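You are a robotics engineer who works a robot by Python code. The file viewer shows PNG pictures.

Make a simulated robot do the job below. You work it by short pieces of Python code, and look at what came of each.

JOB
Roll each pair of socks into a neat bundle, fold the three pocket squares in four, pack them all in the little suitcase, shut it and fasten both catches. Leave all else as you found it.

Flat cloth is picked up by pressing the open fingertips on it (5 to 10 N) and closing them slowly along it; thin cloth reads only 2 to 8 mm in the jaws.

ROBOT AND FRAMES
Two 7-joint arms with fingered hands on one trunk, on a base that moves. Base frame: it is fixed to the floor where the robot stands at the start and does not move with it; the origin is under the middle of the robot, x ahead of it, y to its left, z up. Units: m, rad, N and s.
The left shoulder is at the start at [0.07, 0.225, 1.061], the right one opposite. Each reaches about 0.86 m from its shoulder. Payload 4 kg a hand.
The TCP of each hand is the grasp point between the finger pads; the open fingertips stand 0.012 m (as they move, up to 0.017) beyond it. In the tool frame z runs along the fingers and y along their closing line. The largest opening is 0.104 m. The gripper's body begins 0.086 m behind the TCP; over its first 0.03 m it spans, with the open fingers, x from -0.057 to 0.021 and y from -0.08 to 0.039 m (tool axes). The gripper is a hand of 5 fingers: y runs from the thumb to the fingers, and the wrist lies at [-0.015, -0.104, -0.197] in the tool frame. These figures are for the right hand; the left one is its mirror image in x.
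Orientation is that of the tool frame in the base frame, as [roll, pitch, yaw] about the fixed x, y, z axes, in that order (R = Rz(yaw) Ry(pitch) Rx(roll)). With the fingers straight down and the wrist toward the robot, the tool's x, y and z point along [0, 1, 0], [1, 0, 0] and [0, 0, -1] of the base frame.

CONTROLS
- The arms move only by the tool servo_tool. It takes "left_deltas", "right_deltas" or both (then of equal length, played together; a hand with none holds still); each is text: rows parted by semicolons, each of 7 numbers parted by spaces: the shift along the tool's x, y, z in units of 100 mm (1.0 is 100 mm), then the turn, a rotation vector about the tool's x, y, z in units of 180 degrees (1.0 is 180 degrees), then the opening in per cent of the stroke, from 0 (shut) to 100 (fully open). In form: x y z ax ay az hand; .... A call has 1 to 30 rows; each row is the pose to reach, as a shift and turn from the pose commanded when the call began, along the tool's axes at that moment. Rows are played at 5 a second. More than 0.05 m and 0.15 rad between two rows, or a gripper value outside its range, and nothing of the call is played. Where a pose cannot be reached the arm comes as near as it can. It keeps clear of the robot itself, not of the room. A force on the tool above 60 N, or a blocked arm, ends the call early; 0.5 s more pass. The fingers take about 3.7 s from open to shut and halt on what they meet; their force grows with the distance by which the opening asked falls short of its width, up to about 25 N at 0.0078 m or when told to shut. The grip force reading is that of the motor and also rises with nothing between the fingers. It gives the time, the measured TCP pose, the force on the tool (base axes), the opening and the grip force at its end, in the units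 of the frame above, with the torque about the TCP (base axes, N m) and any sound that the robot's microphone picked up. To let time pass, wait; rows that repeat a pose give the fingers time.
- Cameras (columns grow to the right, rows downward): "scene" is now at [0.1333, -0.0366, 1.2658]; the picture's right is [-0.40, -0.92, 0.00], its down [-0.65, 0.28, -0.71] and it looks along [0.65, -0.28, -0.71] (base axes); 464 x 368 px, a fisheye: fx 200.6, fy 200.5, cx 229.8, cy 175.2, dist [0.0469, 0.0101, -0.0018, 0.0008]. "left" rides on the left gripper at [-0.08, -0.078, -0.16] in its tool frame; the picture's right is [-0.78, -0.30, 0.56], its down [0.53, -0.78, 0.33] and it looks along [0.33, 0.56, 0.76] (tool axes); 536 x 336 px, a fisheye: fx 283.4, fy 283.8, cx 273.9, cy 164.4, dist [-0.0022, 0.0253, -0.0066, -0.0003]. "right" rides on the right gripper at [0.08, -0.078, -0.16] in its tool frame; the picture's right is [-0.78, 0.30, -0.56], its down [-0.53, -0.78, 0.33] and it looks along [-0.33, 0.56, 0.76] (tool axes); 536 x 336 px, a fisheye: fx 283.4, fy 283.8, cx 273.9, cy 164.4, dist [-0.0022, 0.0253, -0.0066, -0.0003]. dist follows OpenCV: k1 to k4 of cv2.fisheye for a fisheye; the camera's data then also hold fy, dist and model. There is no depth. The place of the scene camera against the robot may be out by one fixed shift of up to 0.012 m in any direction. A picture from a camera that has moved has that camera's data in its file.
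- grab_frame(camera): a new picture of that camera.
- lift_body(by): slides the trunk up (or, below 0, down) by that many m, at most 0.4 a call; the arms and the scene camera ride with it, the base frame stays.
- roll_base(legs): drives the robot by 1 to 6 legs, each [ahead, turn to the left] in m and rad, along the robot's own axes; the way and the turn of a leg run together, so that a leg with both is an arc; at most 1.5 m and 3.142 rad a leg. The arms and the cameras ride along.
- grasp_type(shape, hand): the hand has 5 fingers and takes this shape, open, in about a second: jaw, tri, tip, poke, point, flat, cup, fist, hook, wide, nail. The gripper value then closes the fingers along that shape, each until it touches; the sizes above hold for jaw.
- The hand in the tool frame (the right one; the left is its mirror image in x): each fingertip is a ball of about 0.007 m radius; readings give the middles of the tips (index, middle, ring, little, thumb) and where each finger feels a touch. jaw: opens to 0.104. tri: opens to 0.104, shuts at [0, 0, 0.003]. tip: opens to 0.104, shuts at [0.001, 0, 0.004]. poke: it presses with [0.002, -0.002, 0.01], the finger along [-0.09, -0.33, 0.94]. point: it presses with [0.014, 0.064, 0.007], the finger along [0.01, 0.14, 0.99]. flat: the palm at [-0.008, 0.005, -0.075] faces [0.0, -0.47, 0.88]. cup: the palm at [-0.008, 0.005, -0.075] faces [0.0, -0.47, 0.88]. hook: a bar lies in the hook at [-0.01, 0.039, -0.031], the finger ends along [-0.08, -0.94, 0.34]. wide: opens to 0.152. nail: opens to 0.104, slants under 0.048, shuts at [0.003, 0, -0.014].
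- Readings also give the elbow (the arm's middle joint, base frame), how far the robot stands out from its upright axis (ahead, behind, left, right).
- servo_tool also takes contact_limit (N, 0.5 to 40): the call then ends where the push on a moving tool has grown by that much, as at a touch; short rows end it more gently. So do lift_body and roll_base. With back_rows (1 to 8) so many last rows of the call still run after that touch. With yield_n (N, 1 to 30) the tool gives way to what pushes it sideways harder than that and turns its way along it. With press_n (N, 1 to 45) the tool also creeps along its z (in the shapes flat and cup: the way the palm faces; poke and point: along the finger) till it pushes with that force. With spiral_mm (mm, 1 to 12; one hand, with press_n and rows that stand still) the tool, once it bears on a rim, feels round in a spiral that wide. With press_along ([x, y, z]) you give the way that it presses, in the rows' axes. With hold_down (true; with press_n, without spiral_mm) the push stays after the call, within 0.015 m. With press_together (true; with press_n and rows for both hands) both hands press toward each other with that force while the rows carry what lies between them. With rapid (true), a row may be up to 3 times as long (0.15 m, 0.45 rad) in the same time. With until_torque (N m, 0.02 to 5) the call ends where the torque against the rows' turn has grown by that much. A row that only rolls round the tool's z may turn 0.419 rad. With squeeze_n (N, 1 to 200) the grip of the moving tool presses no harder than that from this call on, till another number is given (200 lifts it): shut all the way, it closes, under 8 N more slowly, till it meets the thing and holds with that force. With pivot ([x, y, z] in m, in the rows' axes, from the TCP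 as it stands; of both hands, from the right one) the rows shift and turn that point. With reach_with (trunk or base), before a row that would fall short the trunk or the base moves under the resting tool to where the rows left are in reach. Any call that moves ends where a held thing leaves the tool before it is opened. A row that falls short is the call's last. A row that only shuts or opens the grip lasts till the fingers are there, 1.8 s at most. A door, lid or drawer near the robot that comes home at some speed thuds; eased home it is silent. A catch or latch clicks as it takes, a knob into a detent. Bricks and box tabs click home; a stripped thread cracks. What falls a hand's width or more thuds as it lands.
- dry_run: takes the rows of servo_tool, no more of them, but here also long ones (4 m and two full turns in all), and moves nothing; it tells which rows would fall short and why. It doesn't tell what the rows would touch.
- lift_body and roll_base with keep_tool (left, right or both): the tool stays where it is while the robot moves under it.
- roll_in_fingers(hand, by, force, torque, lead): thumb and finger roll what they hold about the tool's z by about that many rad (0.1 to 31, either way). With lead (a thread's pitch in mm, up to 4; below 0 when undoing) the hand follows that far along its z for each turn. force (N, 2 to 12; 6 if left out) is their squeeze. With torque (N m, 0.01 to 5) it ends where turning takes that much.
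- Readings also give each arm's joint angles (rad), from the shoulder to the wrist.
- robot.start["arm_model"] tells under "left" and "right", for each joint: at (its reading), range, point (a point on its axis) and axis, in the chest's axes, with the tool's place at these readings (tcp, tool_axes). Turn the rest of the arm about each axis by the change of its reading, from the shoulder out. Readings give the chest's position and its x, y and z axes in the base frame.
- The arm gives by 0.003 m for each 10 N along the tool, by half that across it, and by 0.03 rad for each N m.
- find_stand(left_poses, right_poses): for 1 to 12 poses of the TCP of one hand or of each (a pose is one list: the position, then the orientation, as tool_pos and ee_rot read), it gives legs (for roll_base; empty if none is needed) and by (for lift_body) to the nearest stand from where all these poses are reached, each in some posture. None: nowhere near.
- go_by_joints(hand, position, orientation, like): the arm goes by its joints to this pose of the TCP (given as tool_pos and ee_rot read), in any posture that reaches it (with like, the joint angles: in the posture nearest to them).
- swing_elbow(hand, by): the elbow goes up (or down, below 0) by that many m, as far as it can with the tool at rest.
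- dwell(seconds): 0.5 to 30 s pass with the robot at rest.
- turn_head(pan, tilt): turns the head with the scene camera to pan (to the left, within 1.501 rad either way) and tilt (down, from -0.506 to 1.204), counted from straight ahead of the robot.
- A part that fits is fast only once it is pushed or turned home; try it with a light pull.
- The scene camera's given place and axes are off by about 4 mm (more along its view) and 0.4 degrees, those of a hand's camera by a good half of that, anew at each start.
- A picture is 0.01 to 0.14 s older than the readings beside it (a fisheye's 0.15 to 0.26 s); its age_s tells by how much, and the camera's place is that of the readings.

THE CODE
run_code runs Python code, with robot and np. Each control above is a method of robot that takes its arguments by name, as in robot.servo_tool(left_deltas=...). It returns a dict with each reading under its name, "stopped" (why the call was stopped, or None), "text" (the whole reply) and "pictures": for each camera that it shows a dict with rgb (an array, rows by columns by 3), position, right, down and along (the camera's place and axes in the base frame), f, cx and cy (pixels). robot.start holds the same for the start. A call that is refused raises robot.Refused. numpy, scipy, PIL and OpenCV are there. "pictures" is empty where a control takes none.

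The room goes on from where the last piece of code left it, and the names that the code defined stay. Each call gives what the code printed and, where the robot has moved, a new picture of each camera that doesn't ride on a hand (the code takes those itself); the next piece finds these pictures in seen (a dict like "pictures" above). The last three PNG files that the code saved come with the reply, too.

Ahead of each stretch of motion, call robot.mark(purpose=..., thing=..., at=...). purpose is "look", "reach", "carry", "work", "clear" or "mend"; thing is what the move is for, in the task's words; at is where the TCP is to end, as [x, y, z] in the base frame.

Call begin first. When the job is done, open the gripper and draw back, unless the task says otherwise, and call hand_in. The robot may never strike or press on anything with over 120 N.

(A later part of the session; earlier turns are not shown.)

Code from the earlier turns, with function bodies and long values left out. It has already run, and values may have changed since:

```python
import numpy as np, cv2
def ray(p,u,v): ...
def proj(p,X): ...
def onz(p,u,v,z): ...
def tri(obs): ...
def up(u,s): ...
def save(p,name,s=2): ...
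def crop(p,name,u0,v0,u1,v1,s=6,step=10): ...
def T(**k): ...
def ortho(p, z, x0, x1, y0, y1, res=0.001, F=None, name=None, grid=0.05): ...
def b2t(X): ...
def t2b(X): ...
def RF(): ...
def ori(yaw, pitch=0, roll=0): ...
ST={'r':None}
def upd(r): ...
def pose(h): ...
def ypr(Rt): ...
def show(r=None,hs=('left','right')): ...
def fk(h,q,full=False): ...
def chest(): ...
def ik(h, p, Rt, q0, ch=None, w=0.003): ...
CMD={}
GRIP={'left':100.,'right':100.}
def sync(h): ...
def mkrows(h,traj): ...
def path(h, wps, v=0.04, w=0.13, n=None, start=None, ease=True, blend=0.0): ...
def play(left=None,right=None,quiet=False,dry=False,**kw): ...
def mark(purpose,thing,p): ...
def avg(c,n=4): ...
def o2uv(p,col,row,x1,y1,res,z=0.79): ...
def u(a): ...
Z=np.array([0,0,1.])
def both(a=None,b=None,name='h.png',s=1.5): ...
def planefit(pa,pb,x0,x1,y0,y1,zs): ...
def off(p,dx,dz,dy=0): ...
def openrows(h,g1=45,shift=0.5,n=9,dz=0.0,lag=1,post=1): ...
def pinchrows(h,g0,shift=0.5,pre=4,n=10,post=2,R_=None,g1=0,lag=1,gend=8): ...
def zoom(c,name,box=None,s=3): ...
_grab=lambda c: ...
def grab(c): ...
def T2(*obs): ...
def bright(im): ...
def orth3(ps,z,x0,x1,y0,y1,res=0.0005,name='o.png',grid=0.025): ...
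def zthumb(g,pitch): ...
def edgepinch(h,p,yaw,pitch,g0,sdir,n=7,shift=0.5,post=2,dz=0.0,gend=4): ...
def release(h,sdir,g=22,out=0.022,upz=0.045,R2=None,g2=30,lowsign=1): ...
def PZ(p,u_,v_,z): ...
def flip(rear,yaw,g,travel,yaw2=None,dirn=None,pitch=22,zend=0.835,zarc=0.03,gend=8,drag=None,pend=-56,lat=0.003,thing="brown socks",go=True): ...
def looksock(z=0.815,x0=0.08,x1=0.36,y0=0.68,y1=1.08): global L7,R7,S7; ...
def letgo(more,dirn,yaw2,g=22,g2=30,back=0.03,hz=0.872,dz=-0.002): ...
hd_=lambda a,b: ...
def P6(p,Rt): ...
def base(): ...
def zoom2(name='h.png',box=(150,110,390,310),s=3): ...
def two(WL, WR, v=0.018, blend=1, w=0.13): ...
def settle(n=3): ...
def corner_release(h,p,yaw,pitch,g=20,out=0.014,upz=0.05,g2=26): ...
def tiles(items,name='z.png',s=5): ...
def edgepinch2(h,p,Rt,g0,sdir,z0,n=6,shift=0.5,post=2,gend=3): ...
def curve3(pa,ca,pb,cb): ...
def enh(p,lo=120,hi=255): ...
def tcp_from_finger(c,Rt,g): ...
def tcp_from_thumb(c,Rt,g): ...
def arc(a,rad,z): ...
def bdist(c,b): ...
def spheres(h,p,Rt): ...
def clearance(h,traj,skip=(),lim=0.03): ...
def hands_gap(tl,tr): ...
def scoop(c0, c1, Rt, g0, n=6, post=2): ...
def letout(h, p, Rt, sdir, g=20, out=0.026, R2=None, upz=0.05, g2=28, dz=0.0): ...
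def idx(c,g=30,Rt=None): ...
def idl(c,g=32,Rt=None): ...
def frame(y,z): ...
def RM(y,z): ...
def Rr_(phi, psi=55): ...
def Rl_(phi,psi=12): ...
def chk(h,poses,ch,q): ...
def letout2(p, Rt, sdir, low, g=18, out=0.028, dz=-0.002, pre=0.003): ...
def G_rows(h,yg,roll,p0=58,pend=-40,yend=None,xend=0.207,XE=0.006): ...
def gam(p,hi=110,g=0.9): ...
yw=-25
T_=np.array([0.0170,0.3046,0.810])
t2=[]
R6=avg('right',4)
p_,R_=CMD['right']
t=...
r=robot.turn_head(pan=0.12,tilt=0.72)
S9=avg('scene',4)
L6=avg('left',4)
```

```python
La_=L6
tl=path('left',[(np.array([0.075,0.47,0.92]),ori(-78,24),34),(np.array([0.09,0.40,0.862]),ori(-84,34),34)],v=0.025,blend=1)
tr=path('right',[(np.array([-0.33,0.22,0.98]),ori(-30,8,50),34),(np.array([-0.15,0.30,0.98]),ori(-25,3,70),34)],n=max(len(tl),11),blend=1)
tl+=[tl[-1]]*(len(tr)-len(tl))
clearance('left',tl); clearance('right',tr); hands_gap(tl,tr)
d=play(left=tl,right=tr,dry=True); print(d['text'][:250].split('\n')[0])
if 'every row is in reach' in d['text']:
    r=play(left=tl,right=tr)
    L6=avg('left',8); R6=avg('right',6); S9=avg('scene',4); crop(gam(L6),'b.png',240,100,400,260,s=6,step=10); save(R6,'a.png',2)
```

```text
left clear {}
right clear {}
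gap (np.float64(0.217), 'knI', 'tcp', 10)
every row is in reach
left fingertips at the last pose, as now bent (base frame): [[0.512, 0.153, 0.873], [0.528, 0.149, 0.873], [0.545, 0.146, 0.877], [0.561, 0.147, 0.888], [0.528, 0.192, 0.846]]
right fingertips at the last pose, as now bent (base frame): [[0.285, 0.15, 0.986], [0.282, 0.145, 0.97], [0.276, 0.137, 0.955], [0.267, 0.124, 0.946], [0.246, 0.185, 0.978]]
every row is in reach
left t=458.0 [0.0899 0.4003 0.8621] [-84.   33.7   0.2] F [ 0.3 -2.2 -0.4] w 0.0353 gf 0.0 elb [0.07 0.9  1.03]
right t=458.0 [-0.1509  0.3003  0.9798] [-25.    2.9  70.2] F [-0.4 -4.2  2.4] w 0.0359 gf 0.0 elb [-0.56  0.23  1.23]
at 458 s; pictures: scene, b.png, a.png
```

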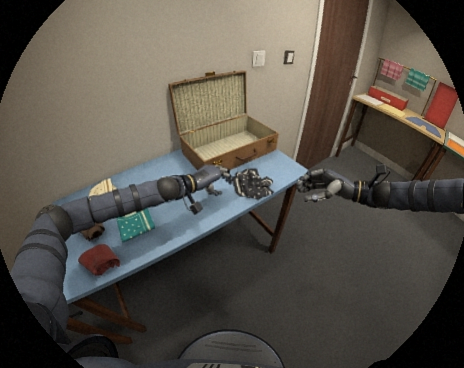

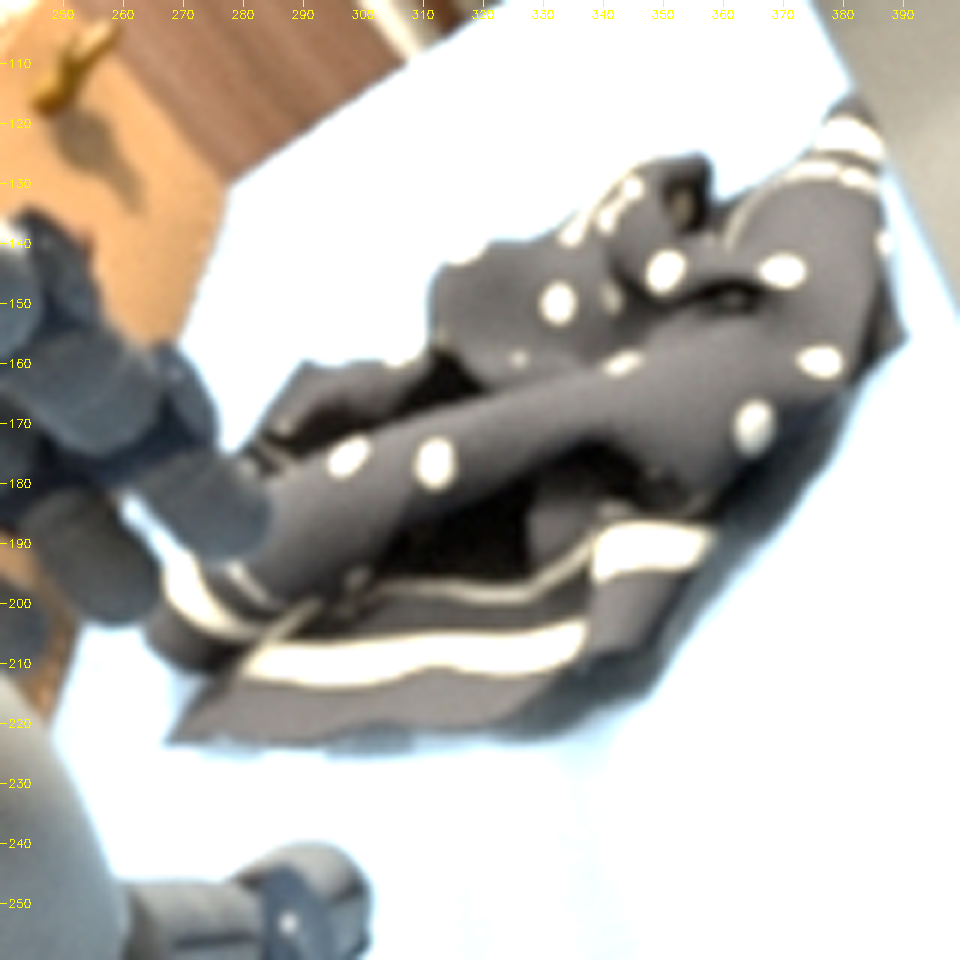

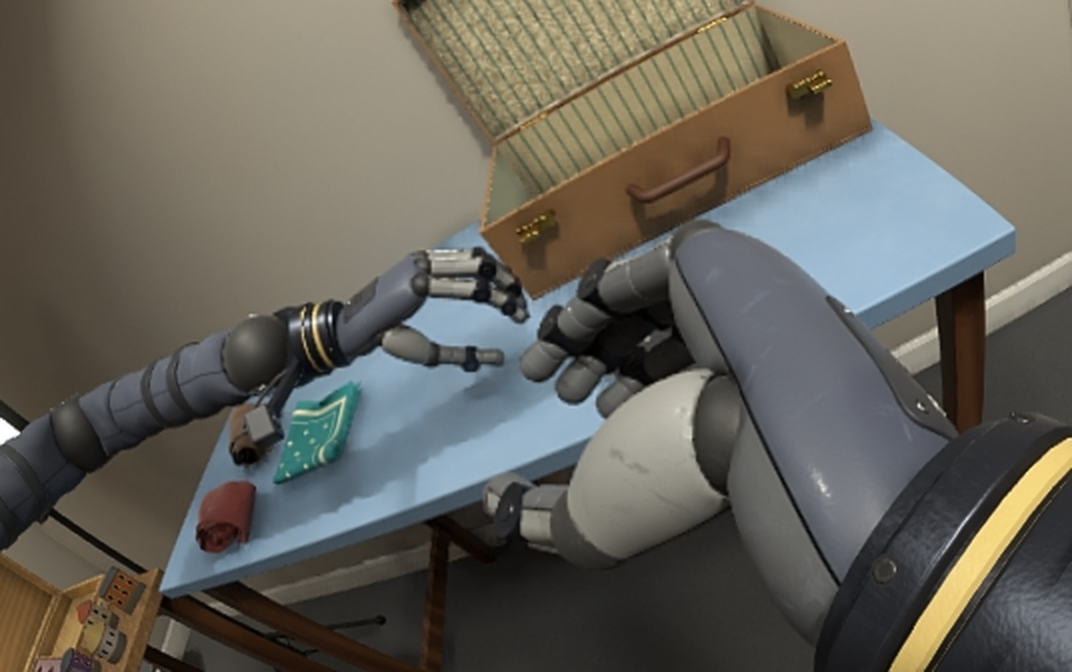

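```python
crop(gam(La_),'a.png',295,62,395,150,s=10,step=10); crop(gam(S9),'c.png',226,160,282,205,s=16,step=5)
```

```text
at 458 s; pictures: a.png, c.png
```

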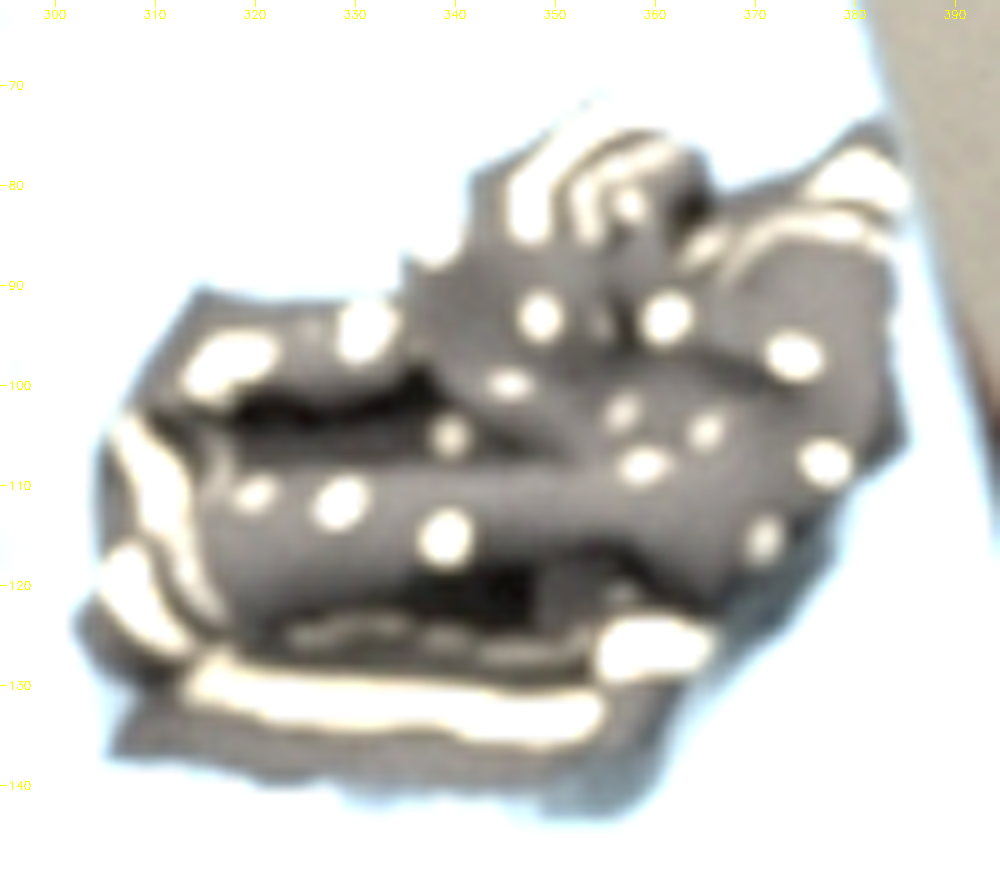

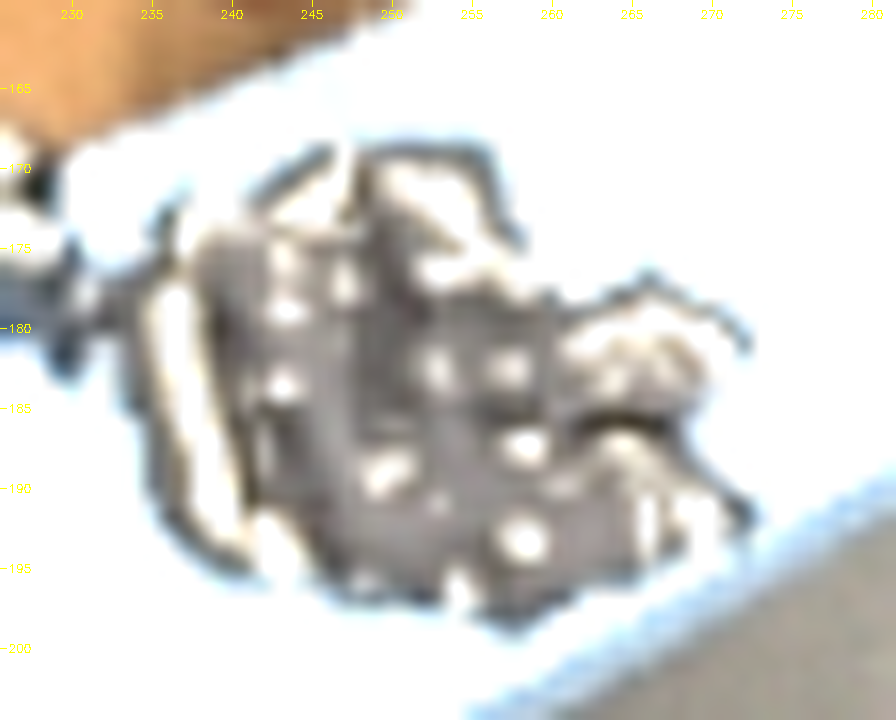

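```python
print('dots'); T2((L6,312,176.5),(La_,339,115),(S9,243.2,183.5)); T2((L6,297.5,175.5),(La_,328.5,111.7),(S9,243.5,178.7)); T2((L6,365.5,171),(La_,371,115.5))
print('tip'); T2((L6,266.5,223.5),(La_,305.5,137))
print('stripe'); c=curve3(S9,[(236.3,179),(236.8,183),(238,188),(239.5,192)],L6,[(280,210),(295,209),(312,207.5),(325,208.5),(337,206)])
c=curve3(La_,[(325,131.5),(337,132),(348,133.5)],L6,[(280,210),(295,209),(312,207.5),(325,208.5),(337,206)])
print('edge'); c=curve3(La_,[(322,139.5),(335,139.5),(348,140)],L6,[(266,223.5),(285,223),(303,221),(318,221.5),(330,215)])
print('front fold'); T2((L6,338,191),(La_,354.5,127)); T2((L6,357,190),(La_,365.5,126))
```

```text
dots
[0.0859 0.3193 0.835 ] [0.0005 0.0002 0.0005]
[0.1045 0.3029 0.8361] [0.001  0.0004 0.0014]
[0.0384 0.3272 0.8158] [0.0002 0.0002]
tip
[0.1698 0.3087 0.8054] [0.0006 0.0006]
stripe
[0.1415 0.3103 0.8127] 0.0
[0.1206 0.3235 0.8138] 0.0
[0.0968 0.3353 0.8118] 0.0001
[0.0798 0.3408 0.8072] 0.0
[0.124  0.322  0.8142] 0.0
[0.1031 0.3295 0.8104] 0.0
[0.0852 0.3376 0.8064] 0.0
edge
[0.1337 0.3312 0.808 ] 0.0
[0.112  0.3359 0.8016] 0.0
[0.0847 0.3546 0.8105] 0.0
front fold
[0.0662 0.3433 0.8216] [0.0006 0.0006]
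[0.0521 0.3391 0.8102] [0.0002 0.0002]
at 458 s; pictures: none, as the robot has not moved
```

```python
Rl=ori(-28,8); pg=np.array([0.061,0.341,0.8155])
t=path('left',[(np.array([0.066,0.355,0.862]),ori(-36,12),28),(pg+[0,0,0.02],Rl,26),(pg,Rl,26)],v=0.02,w=0.13,blend=0.6)
t+=[(pg,Rl,g) for g in (21,16,11,6,0,0,0)]
W=[(pg+[0,0.004,0.06],Rl,0),(np.array([0.06,0.40,0.99]),ori(-50,12),0),(np.array([0.06,0.50,1.10]),ori(-90,18),0)]
t2=path('left',W,start=t[-1],v=0.028,blend=1.2)
clearance('left',t+t2)
d=play(left=(t+t2)[::2],dry=True); print(d['text'][:250].split('\n')[0])
if 'every row is in reach' in d['text']:
    r=play(left=t,squeeze_n=12)
    L6=avg('left',3); crop(gam(L6),'b.png',200,120,400,300,s=4,step=10)
```

```text
left clear {}
every row is in reach
left fingertips at the last pose, as now bent (base frame): [[0.514, 0.249, 1.095], [0.53, 0.244, 1.095], [0.546, 0.239, 1.099], [0.561, 0.236, 1.111], [0.534, 0.293, 1.081]]
every row is in reach
left t=463.4 [0.0612 0.341  0.8159] [-28.1   8.    0.1] F [ 0.2 -1.3  0.8] w 0.008 gf 11.9 elb [-0.01  0.72  0.97]
at 463 s; pictures: scene, b.png
```

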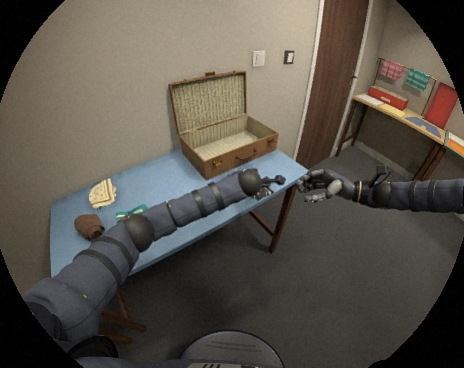

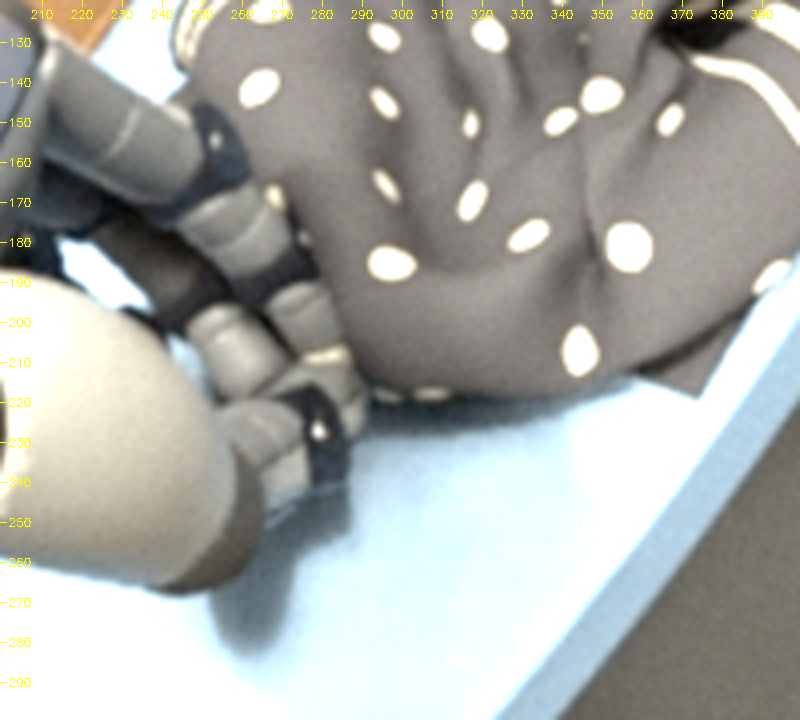

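```python
W=[(pg+[0,0.002,0.06],Rl,0),(np.array([0.07,0.39,0.99]),ori(-55,10),0),(np.array([0.08,0.50,1.105]),ori(-110,12),0)]
t2=path('left',W,v=0.028,blend=1.2)
tr=[(CMD['right'][0],CMD['right'][1],34)]*(len(t2)-7)+path('right',[(np.array([-0.03,0.36,1.0]),ori(-25,0,84),34)],n=7)
hands_gap(t2,tr); clearance('right',tr)
d=play(left=t2,right=tr,dry=True); print(d['text'][:250].split('\n')[0])
if 'every row is in reach' in d['text']:
    mark('carry','black pocket square',W[-1][0])
    r=play(left=t2,right=tr); settle()
    L6=avg('left',4); R6=avg('right',4); S9=avg('scene',4); both(gam(L6,170),gam(R6,170)); crop(gam(S9,150),'c.png',170,110,270,240,s=7,step=10)
```

```text
gap (np.float64(0.029), 'cam', 'tcp', 0)
right clear {}
right hand would fall short: row 13, 14, 15 (row 13: joint 1, 2 at its end (1 is at the shoulder); short by 0.019 m and 0.035 rad; the last pose is in reach with the trunk moved by -0.05 m; with reach_with the robot looks for a place from which the rows are in reach)
left fingertips at the last pose, as now bent (base frame): [[0.537, 0.267, 1.104], [0.55, 0.256, 1.104], [0.565, 0.248, 1.107], [0.577, 0.239, 1.119], [0.55, 0.275, 1.103]]
right fingertips at the last pose, as now bent (base frame): [[0.417, 0.164, 1.006], [0.416, 0.163, 0.989], [0.413, 0.158, 0.972], [0.405, 0.147, 0.959], [0.381, 0.199, 1.0]]
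right hand would fall short: row 13, 14, 15 (row 13: joint 1, 2 at its end (1 is at the shoulder); short by 0.019 m and 0.035 rad; the last pose is in reach with the trunk moved by -0.05 m; with reach_with the robot looks for a place from which the r
at 463 s; pictures: scene
```

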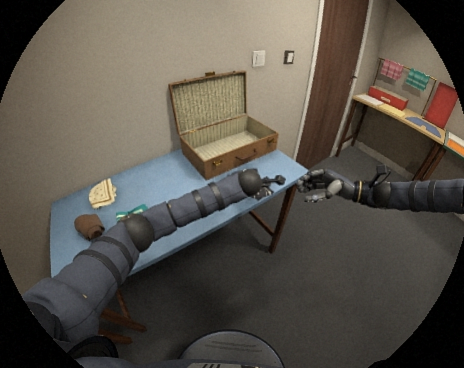

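```python
mark('carry','black pocket square',W[-1][0])
r=play(left=t2); settle(); print(r['right_joint angles'])
L6=avg('left',4); R6=avg('right',4); S9=avg('scene',4); both(gam(L6,170),gam(R6,170)); crop(gam(S9,150),'c.png',170,110,270,240,s=7,step=10)
```

```text
left t=466.9 [0.0796 0.5003 1.1056] [-1.099e+02  1.200e+01 -1.000e-01] F [-0.3 -0.5  0.4] w 0.0021 gf 12.4 elb [0.08 0.87 1.08]
[-1.087, 2.3, 0.466, 1.695, 0.85, 0.737, 2.035]
at 468 s; pictures: scene, h.png, c.png
```

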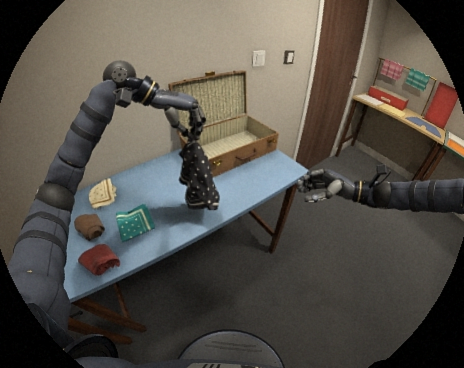

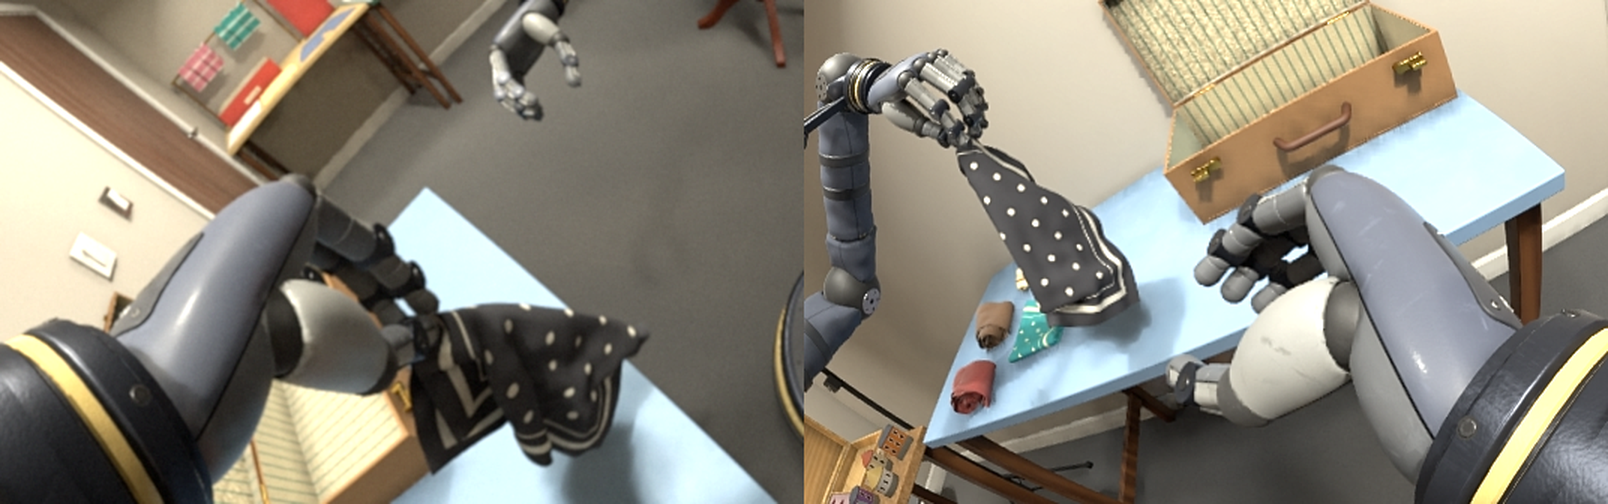

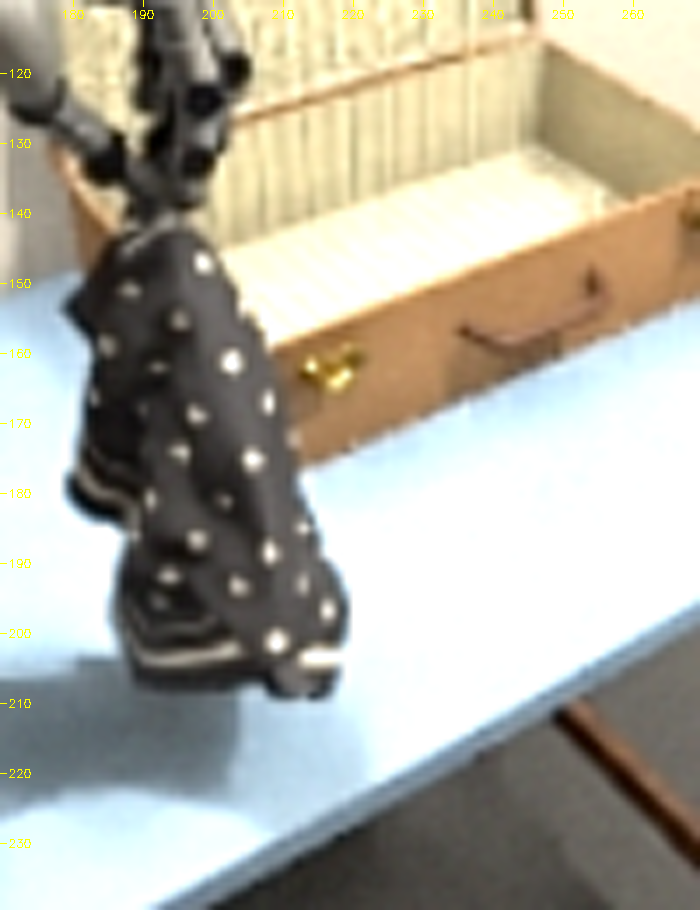

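```python
crop(gam(L6,120),'b.png',255,185,445,330,s=6,step=10); crop(gam(R6,130),'a.png',95,85,235,225,s=6,step=10)
T2((L6,287,315),(S9,178.5,153.5))
```

```text
[0.1528 0.521  1.0215] [0.0036 0.0036]
at 468 s; pictures: b.png, a.png
```

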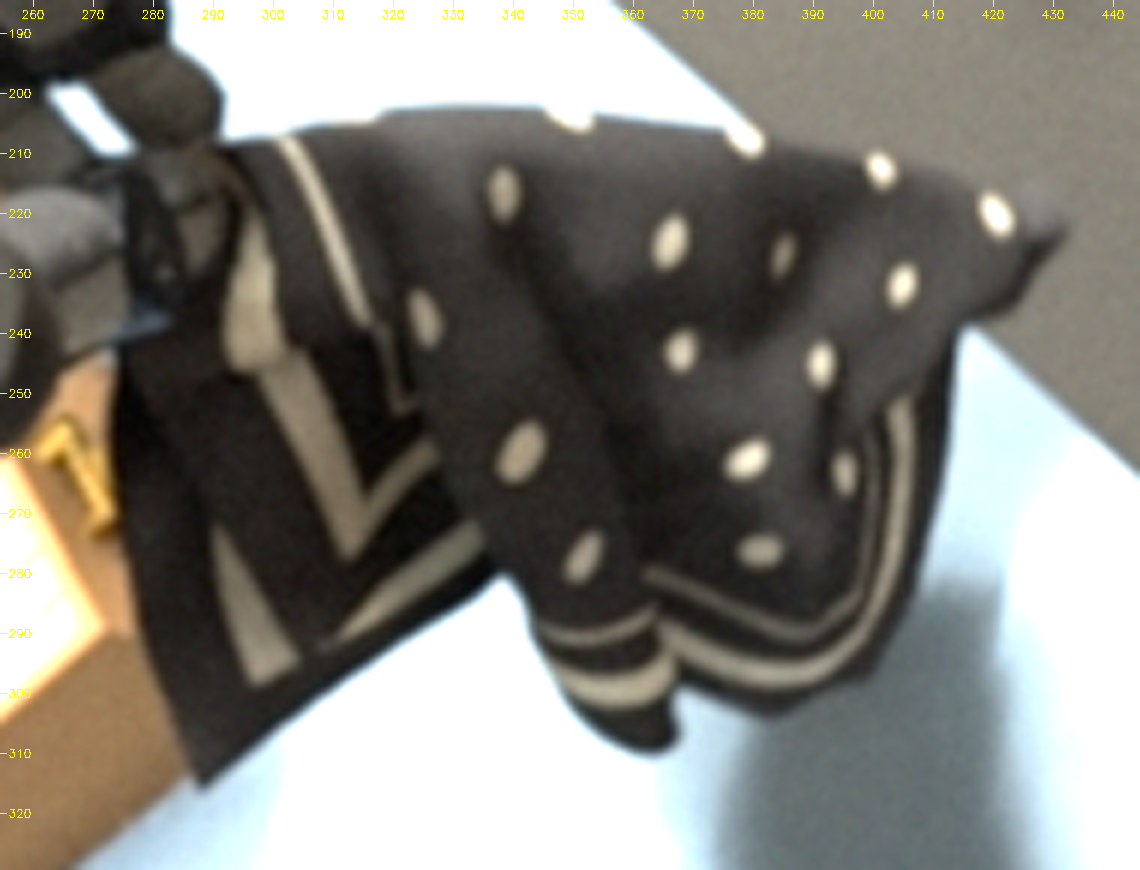

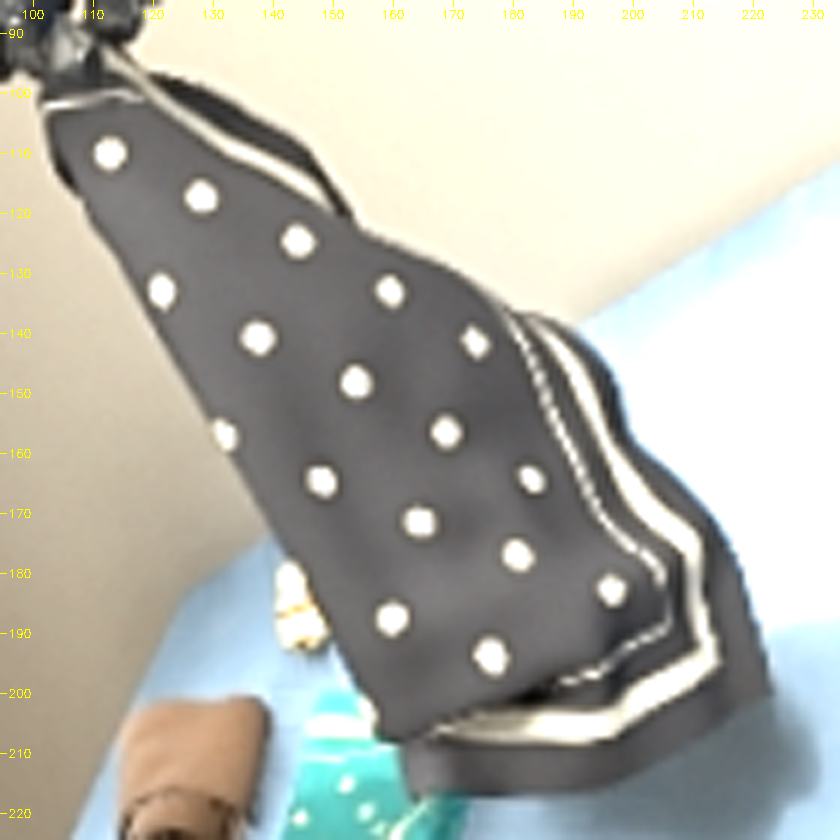

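```python
def match(pa,a,pb,cands):
    res=[(tri([(pa,*a),(pb,*b)]),b) for b in cands]; res.sort(key=lambda x:x[0][1][0])
    print(a,[(b,np.round(b2t(X),3).tolist(),round(e[0],4)) for (X,e),b in res[:2]])
sd=[(198.7,147),(202.7,161),(207.7,167),(205.7,175),(211.3,172),(208,188.5),(212.8,185),(212.8,193),(216.3,196.7),(209,201),(203.5,193),(201.5,181),(197.5,168.7),(195,155.3)]
for a in [(112.7,110),(128,117),(121.3,133),(137.5,141),(153.7,148),(148,164.5),(164.5,171.5),(160,187.5),(176.5,194),(180.7,177),(196.5,183),(169,156.5),(183,164.5)]:
    match(R6,a,S9,sd)
```

```text
(112.7, 110) [((198.7, 147), [0.061, 0.497, 1.082], 0.0017), ((195, 155.3), [0.062, 0.506, 1.073], 0.0128)]
(128, 117) [((198.7, 147), [0.076, 0.491, 1.063], 0.0057), ((195, 155.3), [0.079, 0.501, 1.053], 0.0058)]
(121.3, 133) [((202.7, 161), [0.042, 0.499, 1.05], 0.0018), ((195, 155.3), [0.062, 0.511, 1.053], 0.0053)]
(137.5, 141) [((207.7, 167), [0.04, 0.487, 1.026], 0.0019), ((197.5, 168.7), [0.062, 0.507, 1.018], 0.0045)]
(153.7, 148) [((211.3, 172), [0.042, 0.476, 1.002], 0.0021), ((197.5, 168.7), [0.078, 0.501, 0.995], 0.0028)]
(148, 164.5) [((201.5, 181), [0.043, 0.509, 0.985], 0.0027), ((205.7, 175), [0.038, 0.497, 0.995], 0.0053)]
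(164.5, 171.5) [((212.8, 185), [0.028, 0.482, 0.968], 0.0025), ((201.5, 181), [0.058, 0.502, 0.961], 0.0045)]
(160, 187.5) [((203.5, 193), [0.03, 0.513, 0.949], 0.0011), ((212.8, 193), [0.009, 0.495, 0.958], 0.0026)]
(176.5, 194) [((216.3, 196.7), [0.01, 0.484, 0.935], 0.0024), ((212.8, 193), [0.021, 0.488, 0.935], 0.0037)]
(180.7, 177) [((208, 188.5), [0.052, 0.487, 0.935], 0.0014), ((212.8, 185), [0.041, 0.475, 0.945], 0.0031)]
(196.5, 183) [((203.5, 193), [0.077, 0.492, 0.897], 0.0013), ((212.8, 193), [0.049, 0.473, 0.911], 0.0029)]
(169, 156.5) [((205.7, 175), [0.066, 0.483, 0.972], 0.0017), ((211.3, 172), [0.054, 0.47, 0.981], 0.0057)]
(183, 164.5) [((201.5, 181), [0.086, 0.489, 0.938], 0.001), ((212.8, 185), [0.051, 0.47, 0.947], 0.0061)]
at 468 s; pictures: none, as the robot has not moved
```

```python
print(ST['r']['left_joint angles'])
for name,W in {'neg':[(np.array([0.07,0.49,1.12]),ori(-160,-10),0),(np.array([0.06,0.48,1.14]),ori(-225,-20),0)],
               'neg2':[(np.array([0.07,0.49,1.12]),ori(-160,0),0),(np.array([0.05,0.50,1.13]),ori(-225,0),0)],
               'pos':[(np.array([0.07,0.48,1.12]),ori(-30,10),0),(np.array([0.06,0.46,1.14]),ori(60,0),0)]}.items():
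    t=path('left',W,v=0.03,w=0.14)
    d=play(left=t,dry=True); print(name,len(t),d['text'][:250].split('\n')[0])
```

```text
[1.295, 0.702, -0.681, 1.552, 1.677, -1.484, -0.405]
every row is in reach
left fingertips at the last pose, as now bent (base frame): [[0.526, 0.269, 1.133], [0.51, 0.261, 1.135], [0.495, 0.251, 1.139], [0.481, 0.25, 1.15], [0.525, 0.257, 1.14]]
neg 16 every row is in reach
left hand would fall short: row 12, 13, 14, 15, 16 (row 12: joint 5, 6 at its end (1 is at the shoulder); short by 0.002 m and 0.105 rad; the last pose is in reach with the trunk moved by 0.15 m; with reach_with the robot looks for a place from which the rows are in reach)
left fingertips at the last pose, as now bent (base frame): [[0.523, 0.293, 1.126], [0.507, 0.284, 1.127], [0.493, 0.274, 1.13], [0.48, 0.269, 1.142], [0.522, 0.279, 1.129]]
neg2 16 left hand would fall short: row 12, 13, 14, 15, 16 (row 12: joint 5, 6 at its end (1 is at the shoulder); short by 0.002 m and 0.105 rad; the last pose is in reach with the trunk moved by 0.15 m; with reach_with the robot looks for a place from which
every row is in reach
left fingertips at the last pose, as now bent (base frame): [[0.527, 0.241, 1.136], [0.515, 0.254, 1.137], [0.501, 0.265, 1.14], [0.493, 0.276, 1.152], [0.514, 0.238, 1.139]]
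pos 23 every row is in reach
at 471 s; pictures: scene
```

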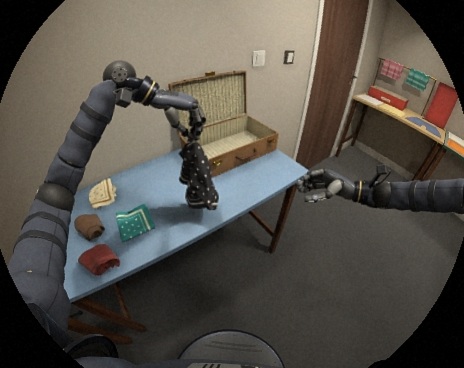

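```python
W=[(np.array([0.08,0.49,1.135]),ori(-165,-8),0),(np.array([0.075,0.48,1.165]),ori(-228,-20),0)]
t=path('left',W,v=0.03,w=0.14)
tr=path('right',[(np.array([-0.12,0.30,0.94]),ori(-28,0,84),34)],n=len(t)//2); tr=[(CMD['right'][0],CMD['right'][1],34)]*(len(t)-len(tr))+tr
mark('reach','black pocket square, corner',(0.07,0.47,0.94))
r=robot.swing_elbow(hand='right',by=-0.2); upd(r); sync('right'); show(r,('right',)); print(r['right_joint angles'])
d=play(left=t,right=tr,dry=True); print(d['text'][:250].split('\n')[0])
if 'every row is in reach' in d['text']:
    r=play(left=t,right=tr); settle(); print(r['right_joint angles'])
    L6=avg('left',4); R6=avg('right',4); S9=avg('scene',4); both(gam(L6,170),gam(R6,170)); crop(gam(S9,150),'c.png',165,80,265,220,s=7,step=10)
```

```text
right t=471.5 [-0.1506  0.3006  0.9801] [-25.    2.8  70.1] F [-0.6 -4.5  2.8] w 0.0359 gf 0.0 elb [-0.57  0.23  1.21]
[-1.145, 2.236, 0.579, 1.695, 0.721, 0.679, 2.119]
right hand would fall short: row 15, 16, 17 (row 15: joint 1, 2 at its end (1 is at the shoulder); short by 0.009 m and 0.035 rad; another posture of the arm reaches the last pose; with reach_with the robot looks for a place from which the rows are in reach)
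left fingertips at the last pose, as now bent (base frame): [[0.54, 0.263, 1.158], [0.524, 0.256, 1.16], [0.509, 0.247, 1.164], [0.494, 0.247, 1.175], [0.539, 0.252, 1.165]]
right fingertips at the last pose, as now bent (base frame): [[0.312, 0.137, 0.946], [0.311, 0.136, 0.929], [0.307, 0.131, 0.913], [0.298, 0.121, 0.899], [0.277, 0.174, 0.94]]
right hand would fall short: row 15, 16, 17 (row 15: joint 1, 2 at its end (1 is at the shoulder); short by 0.009 m and 0.035 rad; another posture of the arm reaches the last pose; with reach_with the robot looks for a place from which the rows are i
at 472 s; pictures: scene
```

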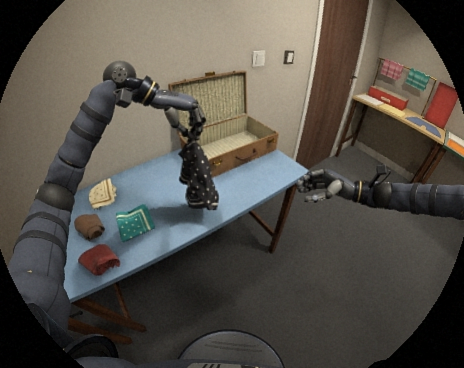

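```python
ch=(*base(),1.14)
pre=(np.array([-0.03,0.36,0.95]),ori(-30,0,86))
for q0 in ([0.8,0.7,-1.2,1.5,0.5,-0.5,0.5],[0.5,0.6,-0.8,1.5,1.5,-0.5,-1.0],[0.5,0.6,-0.8,1.5,-1.0,0.5,1.0]):
    q=chk('right',[pre,((0.05,0.45,0.95),ori(-30,0,88)),((0.03,0.48,1.15),ori(20,15,10)),((0.0,0.47,1.08),Rr_(0))],ch,np.array(q0)); print()
```

```text
right [-0.03  0.36  0.95] err 0.0 0.0 [ 0.54  0.39 -0.45  1.5   1.78 -0.8   0.39] [-0.5   0.35  0.88]
right [0.05 0.45 0.95] err 0.0 0.0 [ 0.59  0.18 -0.6   1.43  1.6  -0.63  0.48] [-0.44  0.39  0.88]
right [0.03 0.48 1.15] err 0.0 0.0 [ 1.47  0.15 -0.85  1.4   1.42 -1.32  0.1 ] [-0.33  0.31  1.12]
right [0.   0.47 1.08] err 0.0 0.0 [ 1.15  0.32 -0.79  1.73  1.54 -1.18 -1.48] [-0.39  0.29  1.02]

right [-0.03  0.36  0.95] err 0.0 0.0 [ 0.69  0.58 -0.78  1.5   2.15 -0.57  0.24] [-0.52  0.3   0.93]
right [0.05 0.45 0.95] err 0.0 0.0 [ 0.78  0.36 -0.96  1.43  2.02 -0.36  0.35] [-0.45  0.33  0.92]
right [0.03 0.48 1.15] err 0.0 0.0 [ 1.67  0.27 -1.18  1.4   1.69 -1.08  0.1 ] [-0.36  0.29  1.18]
right [0.   0.47 1.08] err 0.0001 0.0 [ 1.32  0.44 -1.04  1.73  1.71 -0.97 -1.49] [-0.41  0.26  1.07]

right [-0.03  0.36  0.95] err 0.0001 0.0 [ 1.02  0.73 -1.33  1.5  -0.13  0.39  2.79] [-0.52  0.25  1.01]
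right [0.05 0.45 0.95] err 0.0 0.0 [ 1.01  0.45 -1.34  1.43 -0.15  0.21  2.77] [-0.44  0.29  0.98]
right [0.03 0.48 1.15] err 0.0 0.0 [ 2.1   0.3  -1.84  1.4  -0.76  0.68  2.98] [-0.4   0.31  1.3 ]
right [0.   0.47 1.08] err 0.0001 0.0 [ 1.68  0.54 -1.51  1.73 -1.03  0.64  1.48] [-0.44  0.25  1.17]
at 472 s; pictures: none, as the robot has not moved
```

```python
print(pose('left'),pose('right'),GRIP,base())
p=grab('scene'); save(p,'s.png',2)
```

```text
(array([0.08008235, 0.5003334 , 1.1052    ]), Rotation.from_matrix(array([[ 0.9403953 , -0.33209862, -0.07326114],
                            [-0.34007747, -0.91956697, -0.19683469],
                            [-0.002     ,  0.21001688, -0.97769571]]))) (array([-0.15057633,  0.30060489,  0.9801    ]), Rotation.from_matrix(array([[ 0.10214383,  0.90544597,  0.41198815],
                            [ 0.32811437, -0.42164285,  0.84531548],
                            [ 0.93909936,  0.04883547, -0.34015804]]))) {'left': 0.0, 'right': 34.0} [-0.4514  0.7684 -0.738 ]
at 472 s; pictures: s.png
```

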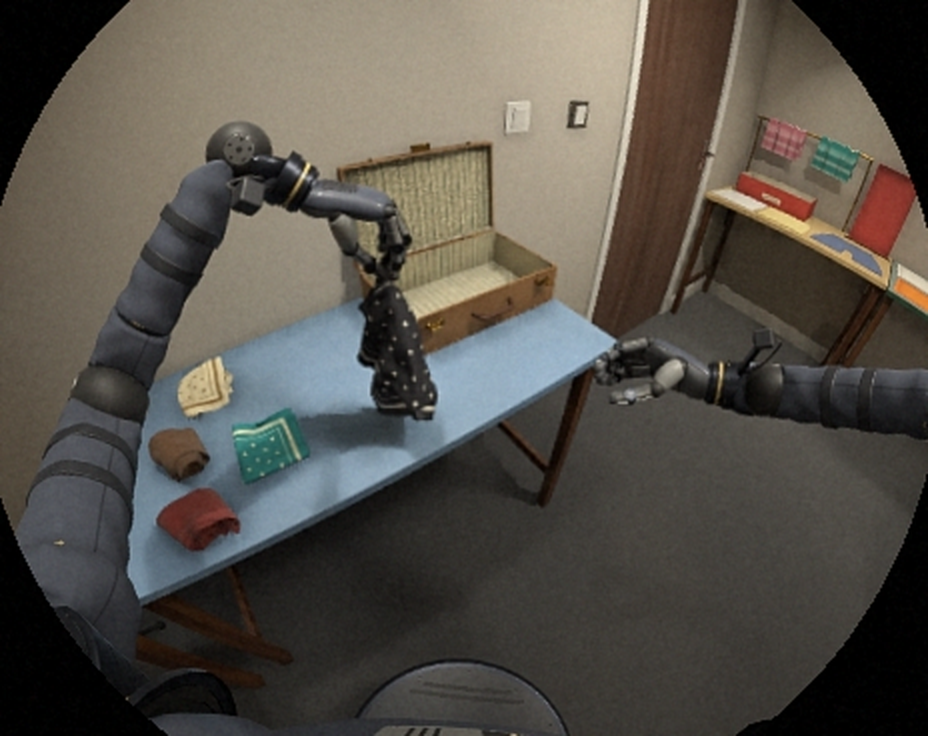

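```python
q0=np.array(ST['r']['right_joint angles']); print(q0)
o=fk('right',q0); print(type(o),o)
o=fk('right',q0,True); print(o)
print(chest())
res=ik('right',np.array([-0.10,0.34,0.96]),ori(-30,0,86),np.array([0.54,0.39,-0.45,1.5,1.78,-0.8,0.39])); print(res)
```

```text
[-1.145  2.236  0.579  1.695  0.721  0.679  2.119]
<class 'tuple'> (array([ 0.5339904 , -0.14471289, -0.16118841]), array([[-0.14555082,  0.95386866, -0.26258575],
       [ 0.31136316,  0.29609081,  0.90298652],
       [ 0.93907908,  0.04967128, -0.34009651]]))
(array([ 0.5339904 , -0.14471289, -0.16118841]), array([[-0.14555082,  0.95386866, -0.26258575],
       [ 0.31136316,  0.29609081,  0.90298652],
       [ 0.93907908,  0.04967128, -0.34009651]]), array([[ 6.98000000e-02, -1.54900000e-01,  1.00000000e-04],
       [ 6.97976949e-02, -2.24899999e-01,  1.13609576e-04],
       [ 1.25421996e-01, -3.02801984e-01,  2.53165438e-02],
       [ 2.69972752e-01, -4.77853800e-01,  7.25444019e-02],
       [ 3.48679932e-01, -4.49629756e-01,  1.55125403e-02],
       [ 4.88342792e-01, -3.58426408e-01, -1.13341581e-01],
       [ 5.08358072e-01, -3.08903321e-01, -1.26619850e-01]]))
(array([0.1455, 0.7048, 1.1413]), array([[ 4.610e-01,  8.874e-01,  5.000e-04],
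       [-8.874e-01,  4.610e-01, -1.000e-04],
       [-3.000e-04, -4.000e-04,  1.000e+00]]))
(array([ 0.39628064,  0.54228777, -0.33289085,  1.67166842,  1.8677813 ,
       -0.84887967,  0.40553807]), np.float64(1.3291766270643599e-05), np.float64(1.62469343898093e-05), array([-0.56436399,  0.34516045,  0.88492756]))
at 472 s; pictures: none, as the robot has not moved
```

```python
cp,ca=chest()
def fkt(h,q):
    p_,R_,J=fk(h,q,True)
    cp,ca=chest()
    w=lambda v: b2t(cp+ca@v)
    return w(p_),[w(j) for j in J]
print(fkt('right',q0)[0], fkt('right',q0)[1][3], b2t(np.array(ST['r']['right_elbow'])))
q1=res[0]
for s in np.linspace(0,1,11):
    pt,J=fkt('right',q0+(q1-q0)*s)
    print(round(s,1),pt.round(3),J[3].round(3),J[5].round(3))
```

```text
[-0.15071154  0.30059784  0.98000927] [-0.56996699  0.23123138  1.21395455] [-0.56994151  0.23131727  1.214     ]
0.0 [-0.151  0.301  0.98 ] [-0.57   0.231  1.214] [-0.328  0.173  1.028]
0.1 [-0.179  0.197  1.002] [-0.631  0.242  1.217] [-0.389  0.137  1.054]
0.2 [-0.229  0.112  1.014] [-0.685  0.259  1.204] [-0.447  0.117  1.064]
0.3 [-0.285  0.053  1.007] [-0.729  0.278  1.174] [-0.496  0.109  1.057]
0.4 [-0.331  0.022  0.98 ] [-0.758  0.297  1.132] [-0.529  0.11   1.036]
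0.5 [-0.35   0.021  0.938] [-0.769  0.314  1.081] [-0.54   0.117  1.006]
0.6 [-0.335  0.045  0.895] [-0.761  0.327  1.027] [-0.527  0.129  0.973]
0.7 [-0.287  0.093  0.869] [-0.734  0.335  0.975] [-0.491  0.144  0.946]
0.8 [-0.22   0.161  0.869] [-0.69   0.34   0.932] [-0.435  0.162  0.931]
0.9 [-0.151  0.245  0.902] [-0.632  0.343  0.901] [-0.365  0.187  0.935]
1.0 [-0.1   0.34  0.96] [-0.564  0.345  0.885] [-0.289  0.221  0.959]
at 472 s; pictures: none, as the robot has not moved
```

```python
pt=np.array([-0.10,0.34,0.96]); Rt=ori(-30,0,86)
mark('reach','black pocket square',pt)
p6=P6(pt,Rt)
try:
    r=upd(robot.go_by_joints(hand='right',position=list(map(float,p6[:3])),orientation=list(map(float,p6[3:])),like=[float(x) for x in q1]))
    sync('right'); print(r['text'][:600]); show()
except robot.Refused as e:
    print('refused',e)
```

```text
clock: 476.3
left_tool_pos: [0.5487, 0.2712, 1.1055]
left_ee_rot: [2.932, 0.002, -0.702]
left_contact_force: [0.2, -0.4, 0.5]
left_moment: [0.05, -0.1, 0.02]
left_grip_width: 0.0021
left_grip_force: 11.6
left_shape: jaw
left_fingertips: [[-0.0067, 0.009, 0.0037], [0.0112, 0.0082, 0.003], [0.0281, 0.0039, 0.0], [0.042, 0.0054, -0.0126], [-0.0006, -0.0033, 0.0007]]
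left_joint angles: [1.293, 0.702, -0.681, 1.552, 1.677, -1.482, -0.407]
left_elbow: [0.675, 0.614, 1.085]
right_tool_pos: [0.3248, 0.1832, 0.9602]
right_ee_rot: [-3.07, -1.497, 0.62]
right_contact_force: [-2.1, -4.8, 3.8]
right_moment
left t=476.3 [0.0798 0.5001 1.1055] [-1.099e+02  1.200e+01 -1.000e-01] F [ 0.3 -0.3  0.5] w 0.0021 gf 11.6 elb [0.08 0.87 1.08]
right t=476.3 [-0.0995  0.3398  0.9602] [-30.   -0.3  85.8] F [-0.3 -5.2  3.8] w 0.0359 gf 0.0 elb [-0.59  0.3   0.94]
   right_touch [[0.0096, 0.0105, 0.0107], None, None, None, None]
at 476 s; pictures: scene
```

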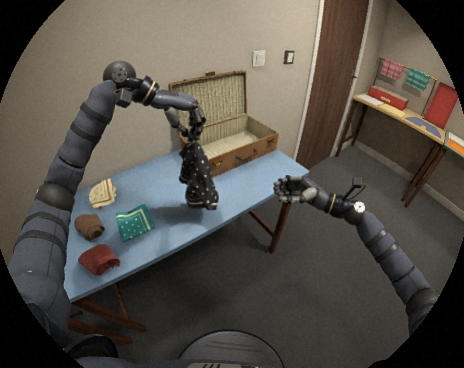

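```python
for k in list(ST['r'].keys()):
    if k.startswith(('stopped in','the right wrist','the left fore','right hand out','right_touch')): ST['r'].pop(k)
print(ST['r']['right_joint angles'])
sync('left') if False else None
W=[(np.array([0.08,0.49,1.135]),ori(-165,-8),0),(np.array([0.075,0.48,1.165]),ori(-228,-20),0)]
tl=path('left',W,v=0.03,w=0.11,blend=1)
d=play(left=tl,dry=True); print(len(tl),d['text'][:200])
if 'every row is in reach' in d['text']:
    mark('carry','black pocket square',W[-1][0])
    play(left=tl)
    settle()
    ps=avg('scene',4); pr=avg('right',4)
    both(gam(ps,160),gam(pr,160))
```

```text
[0.538, 0.75, -0.644, 1.674, 2.189, -0.625, 0.258]
every row is in reach
left fingertips at the last pose, as now bent (base frame): [[0.54, 0.263, 1.158], [0.524, 0.256, 1.16], [0.509, 0.247, 1.164], [0.494, 0.247, 1.175], [0.539, 0.252, 1.165]]
21 every row is in reach
left fingertips at the last pose, as now bent (base frame): [[0.54, 0.263, 1.158], [0.524, 0.256, 1.16], [0.509, 0.247, 1.164], [0.494, 0.247, 1.175], [0.539, 0.252, 1.165]]
left t=481.0 [0.075  0.4802 1.1649] [ 1.318e+02 -2.010e+01 -1.000e-01] F [ 0.9 -1.5 -0.6] w 0.0021 gf 12.4 elb [-0.01  0.74  1.32]
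Traceback (most recent call last):
  File "code190", line 13, in <module>
    both(gam(ps,160),gam(pr,160))
    ~~~~^^^^^^^^^^^^^^^^^^^^^^^^^
  File "code12", line 5, in both
    im=np.hstack([a['rgb'],b['rgb']]); Image.fromarray(im).resize((int(im.shape[1]*s),int(im.shape[0]*s)),Image.LANCZOS).save(name); return a,b
ValueError: all the input array dimensions except for the concatenation axis must match exactly, but along dimension 0, the array at index 0 has size 368 and the array at index 1 has size 336
at 482 s; pictures: scene
```

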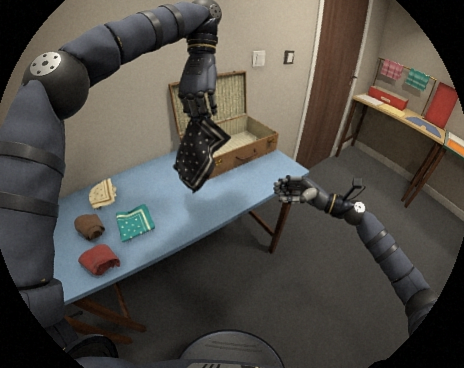

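```python
ps=avg('scene',6); pr=avg('right',6)
crop(gam(ps,140),'a.png',160,100,250,200,8,10)
save(gam(pr,160),'b.png',2)
```

```text
at 483 s; pictures: a.png, b.png
```

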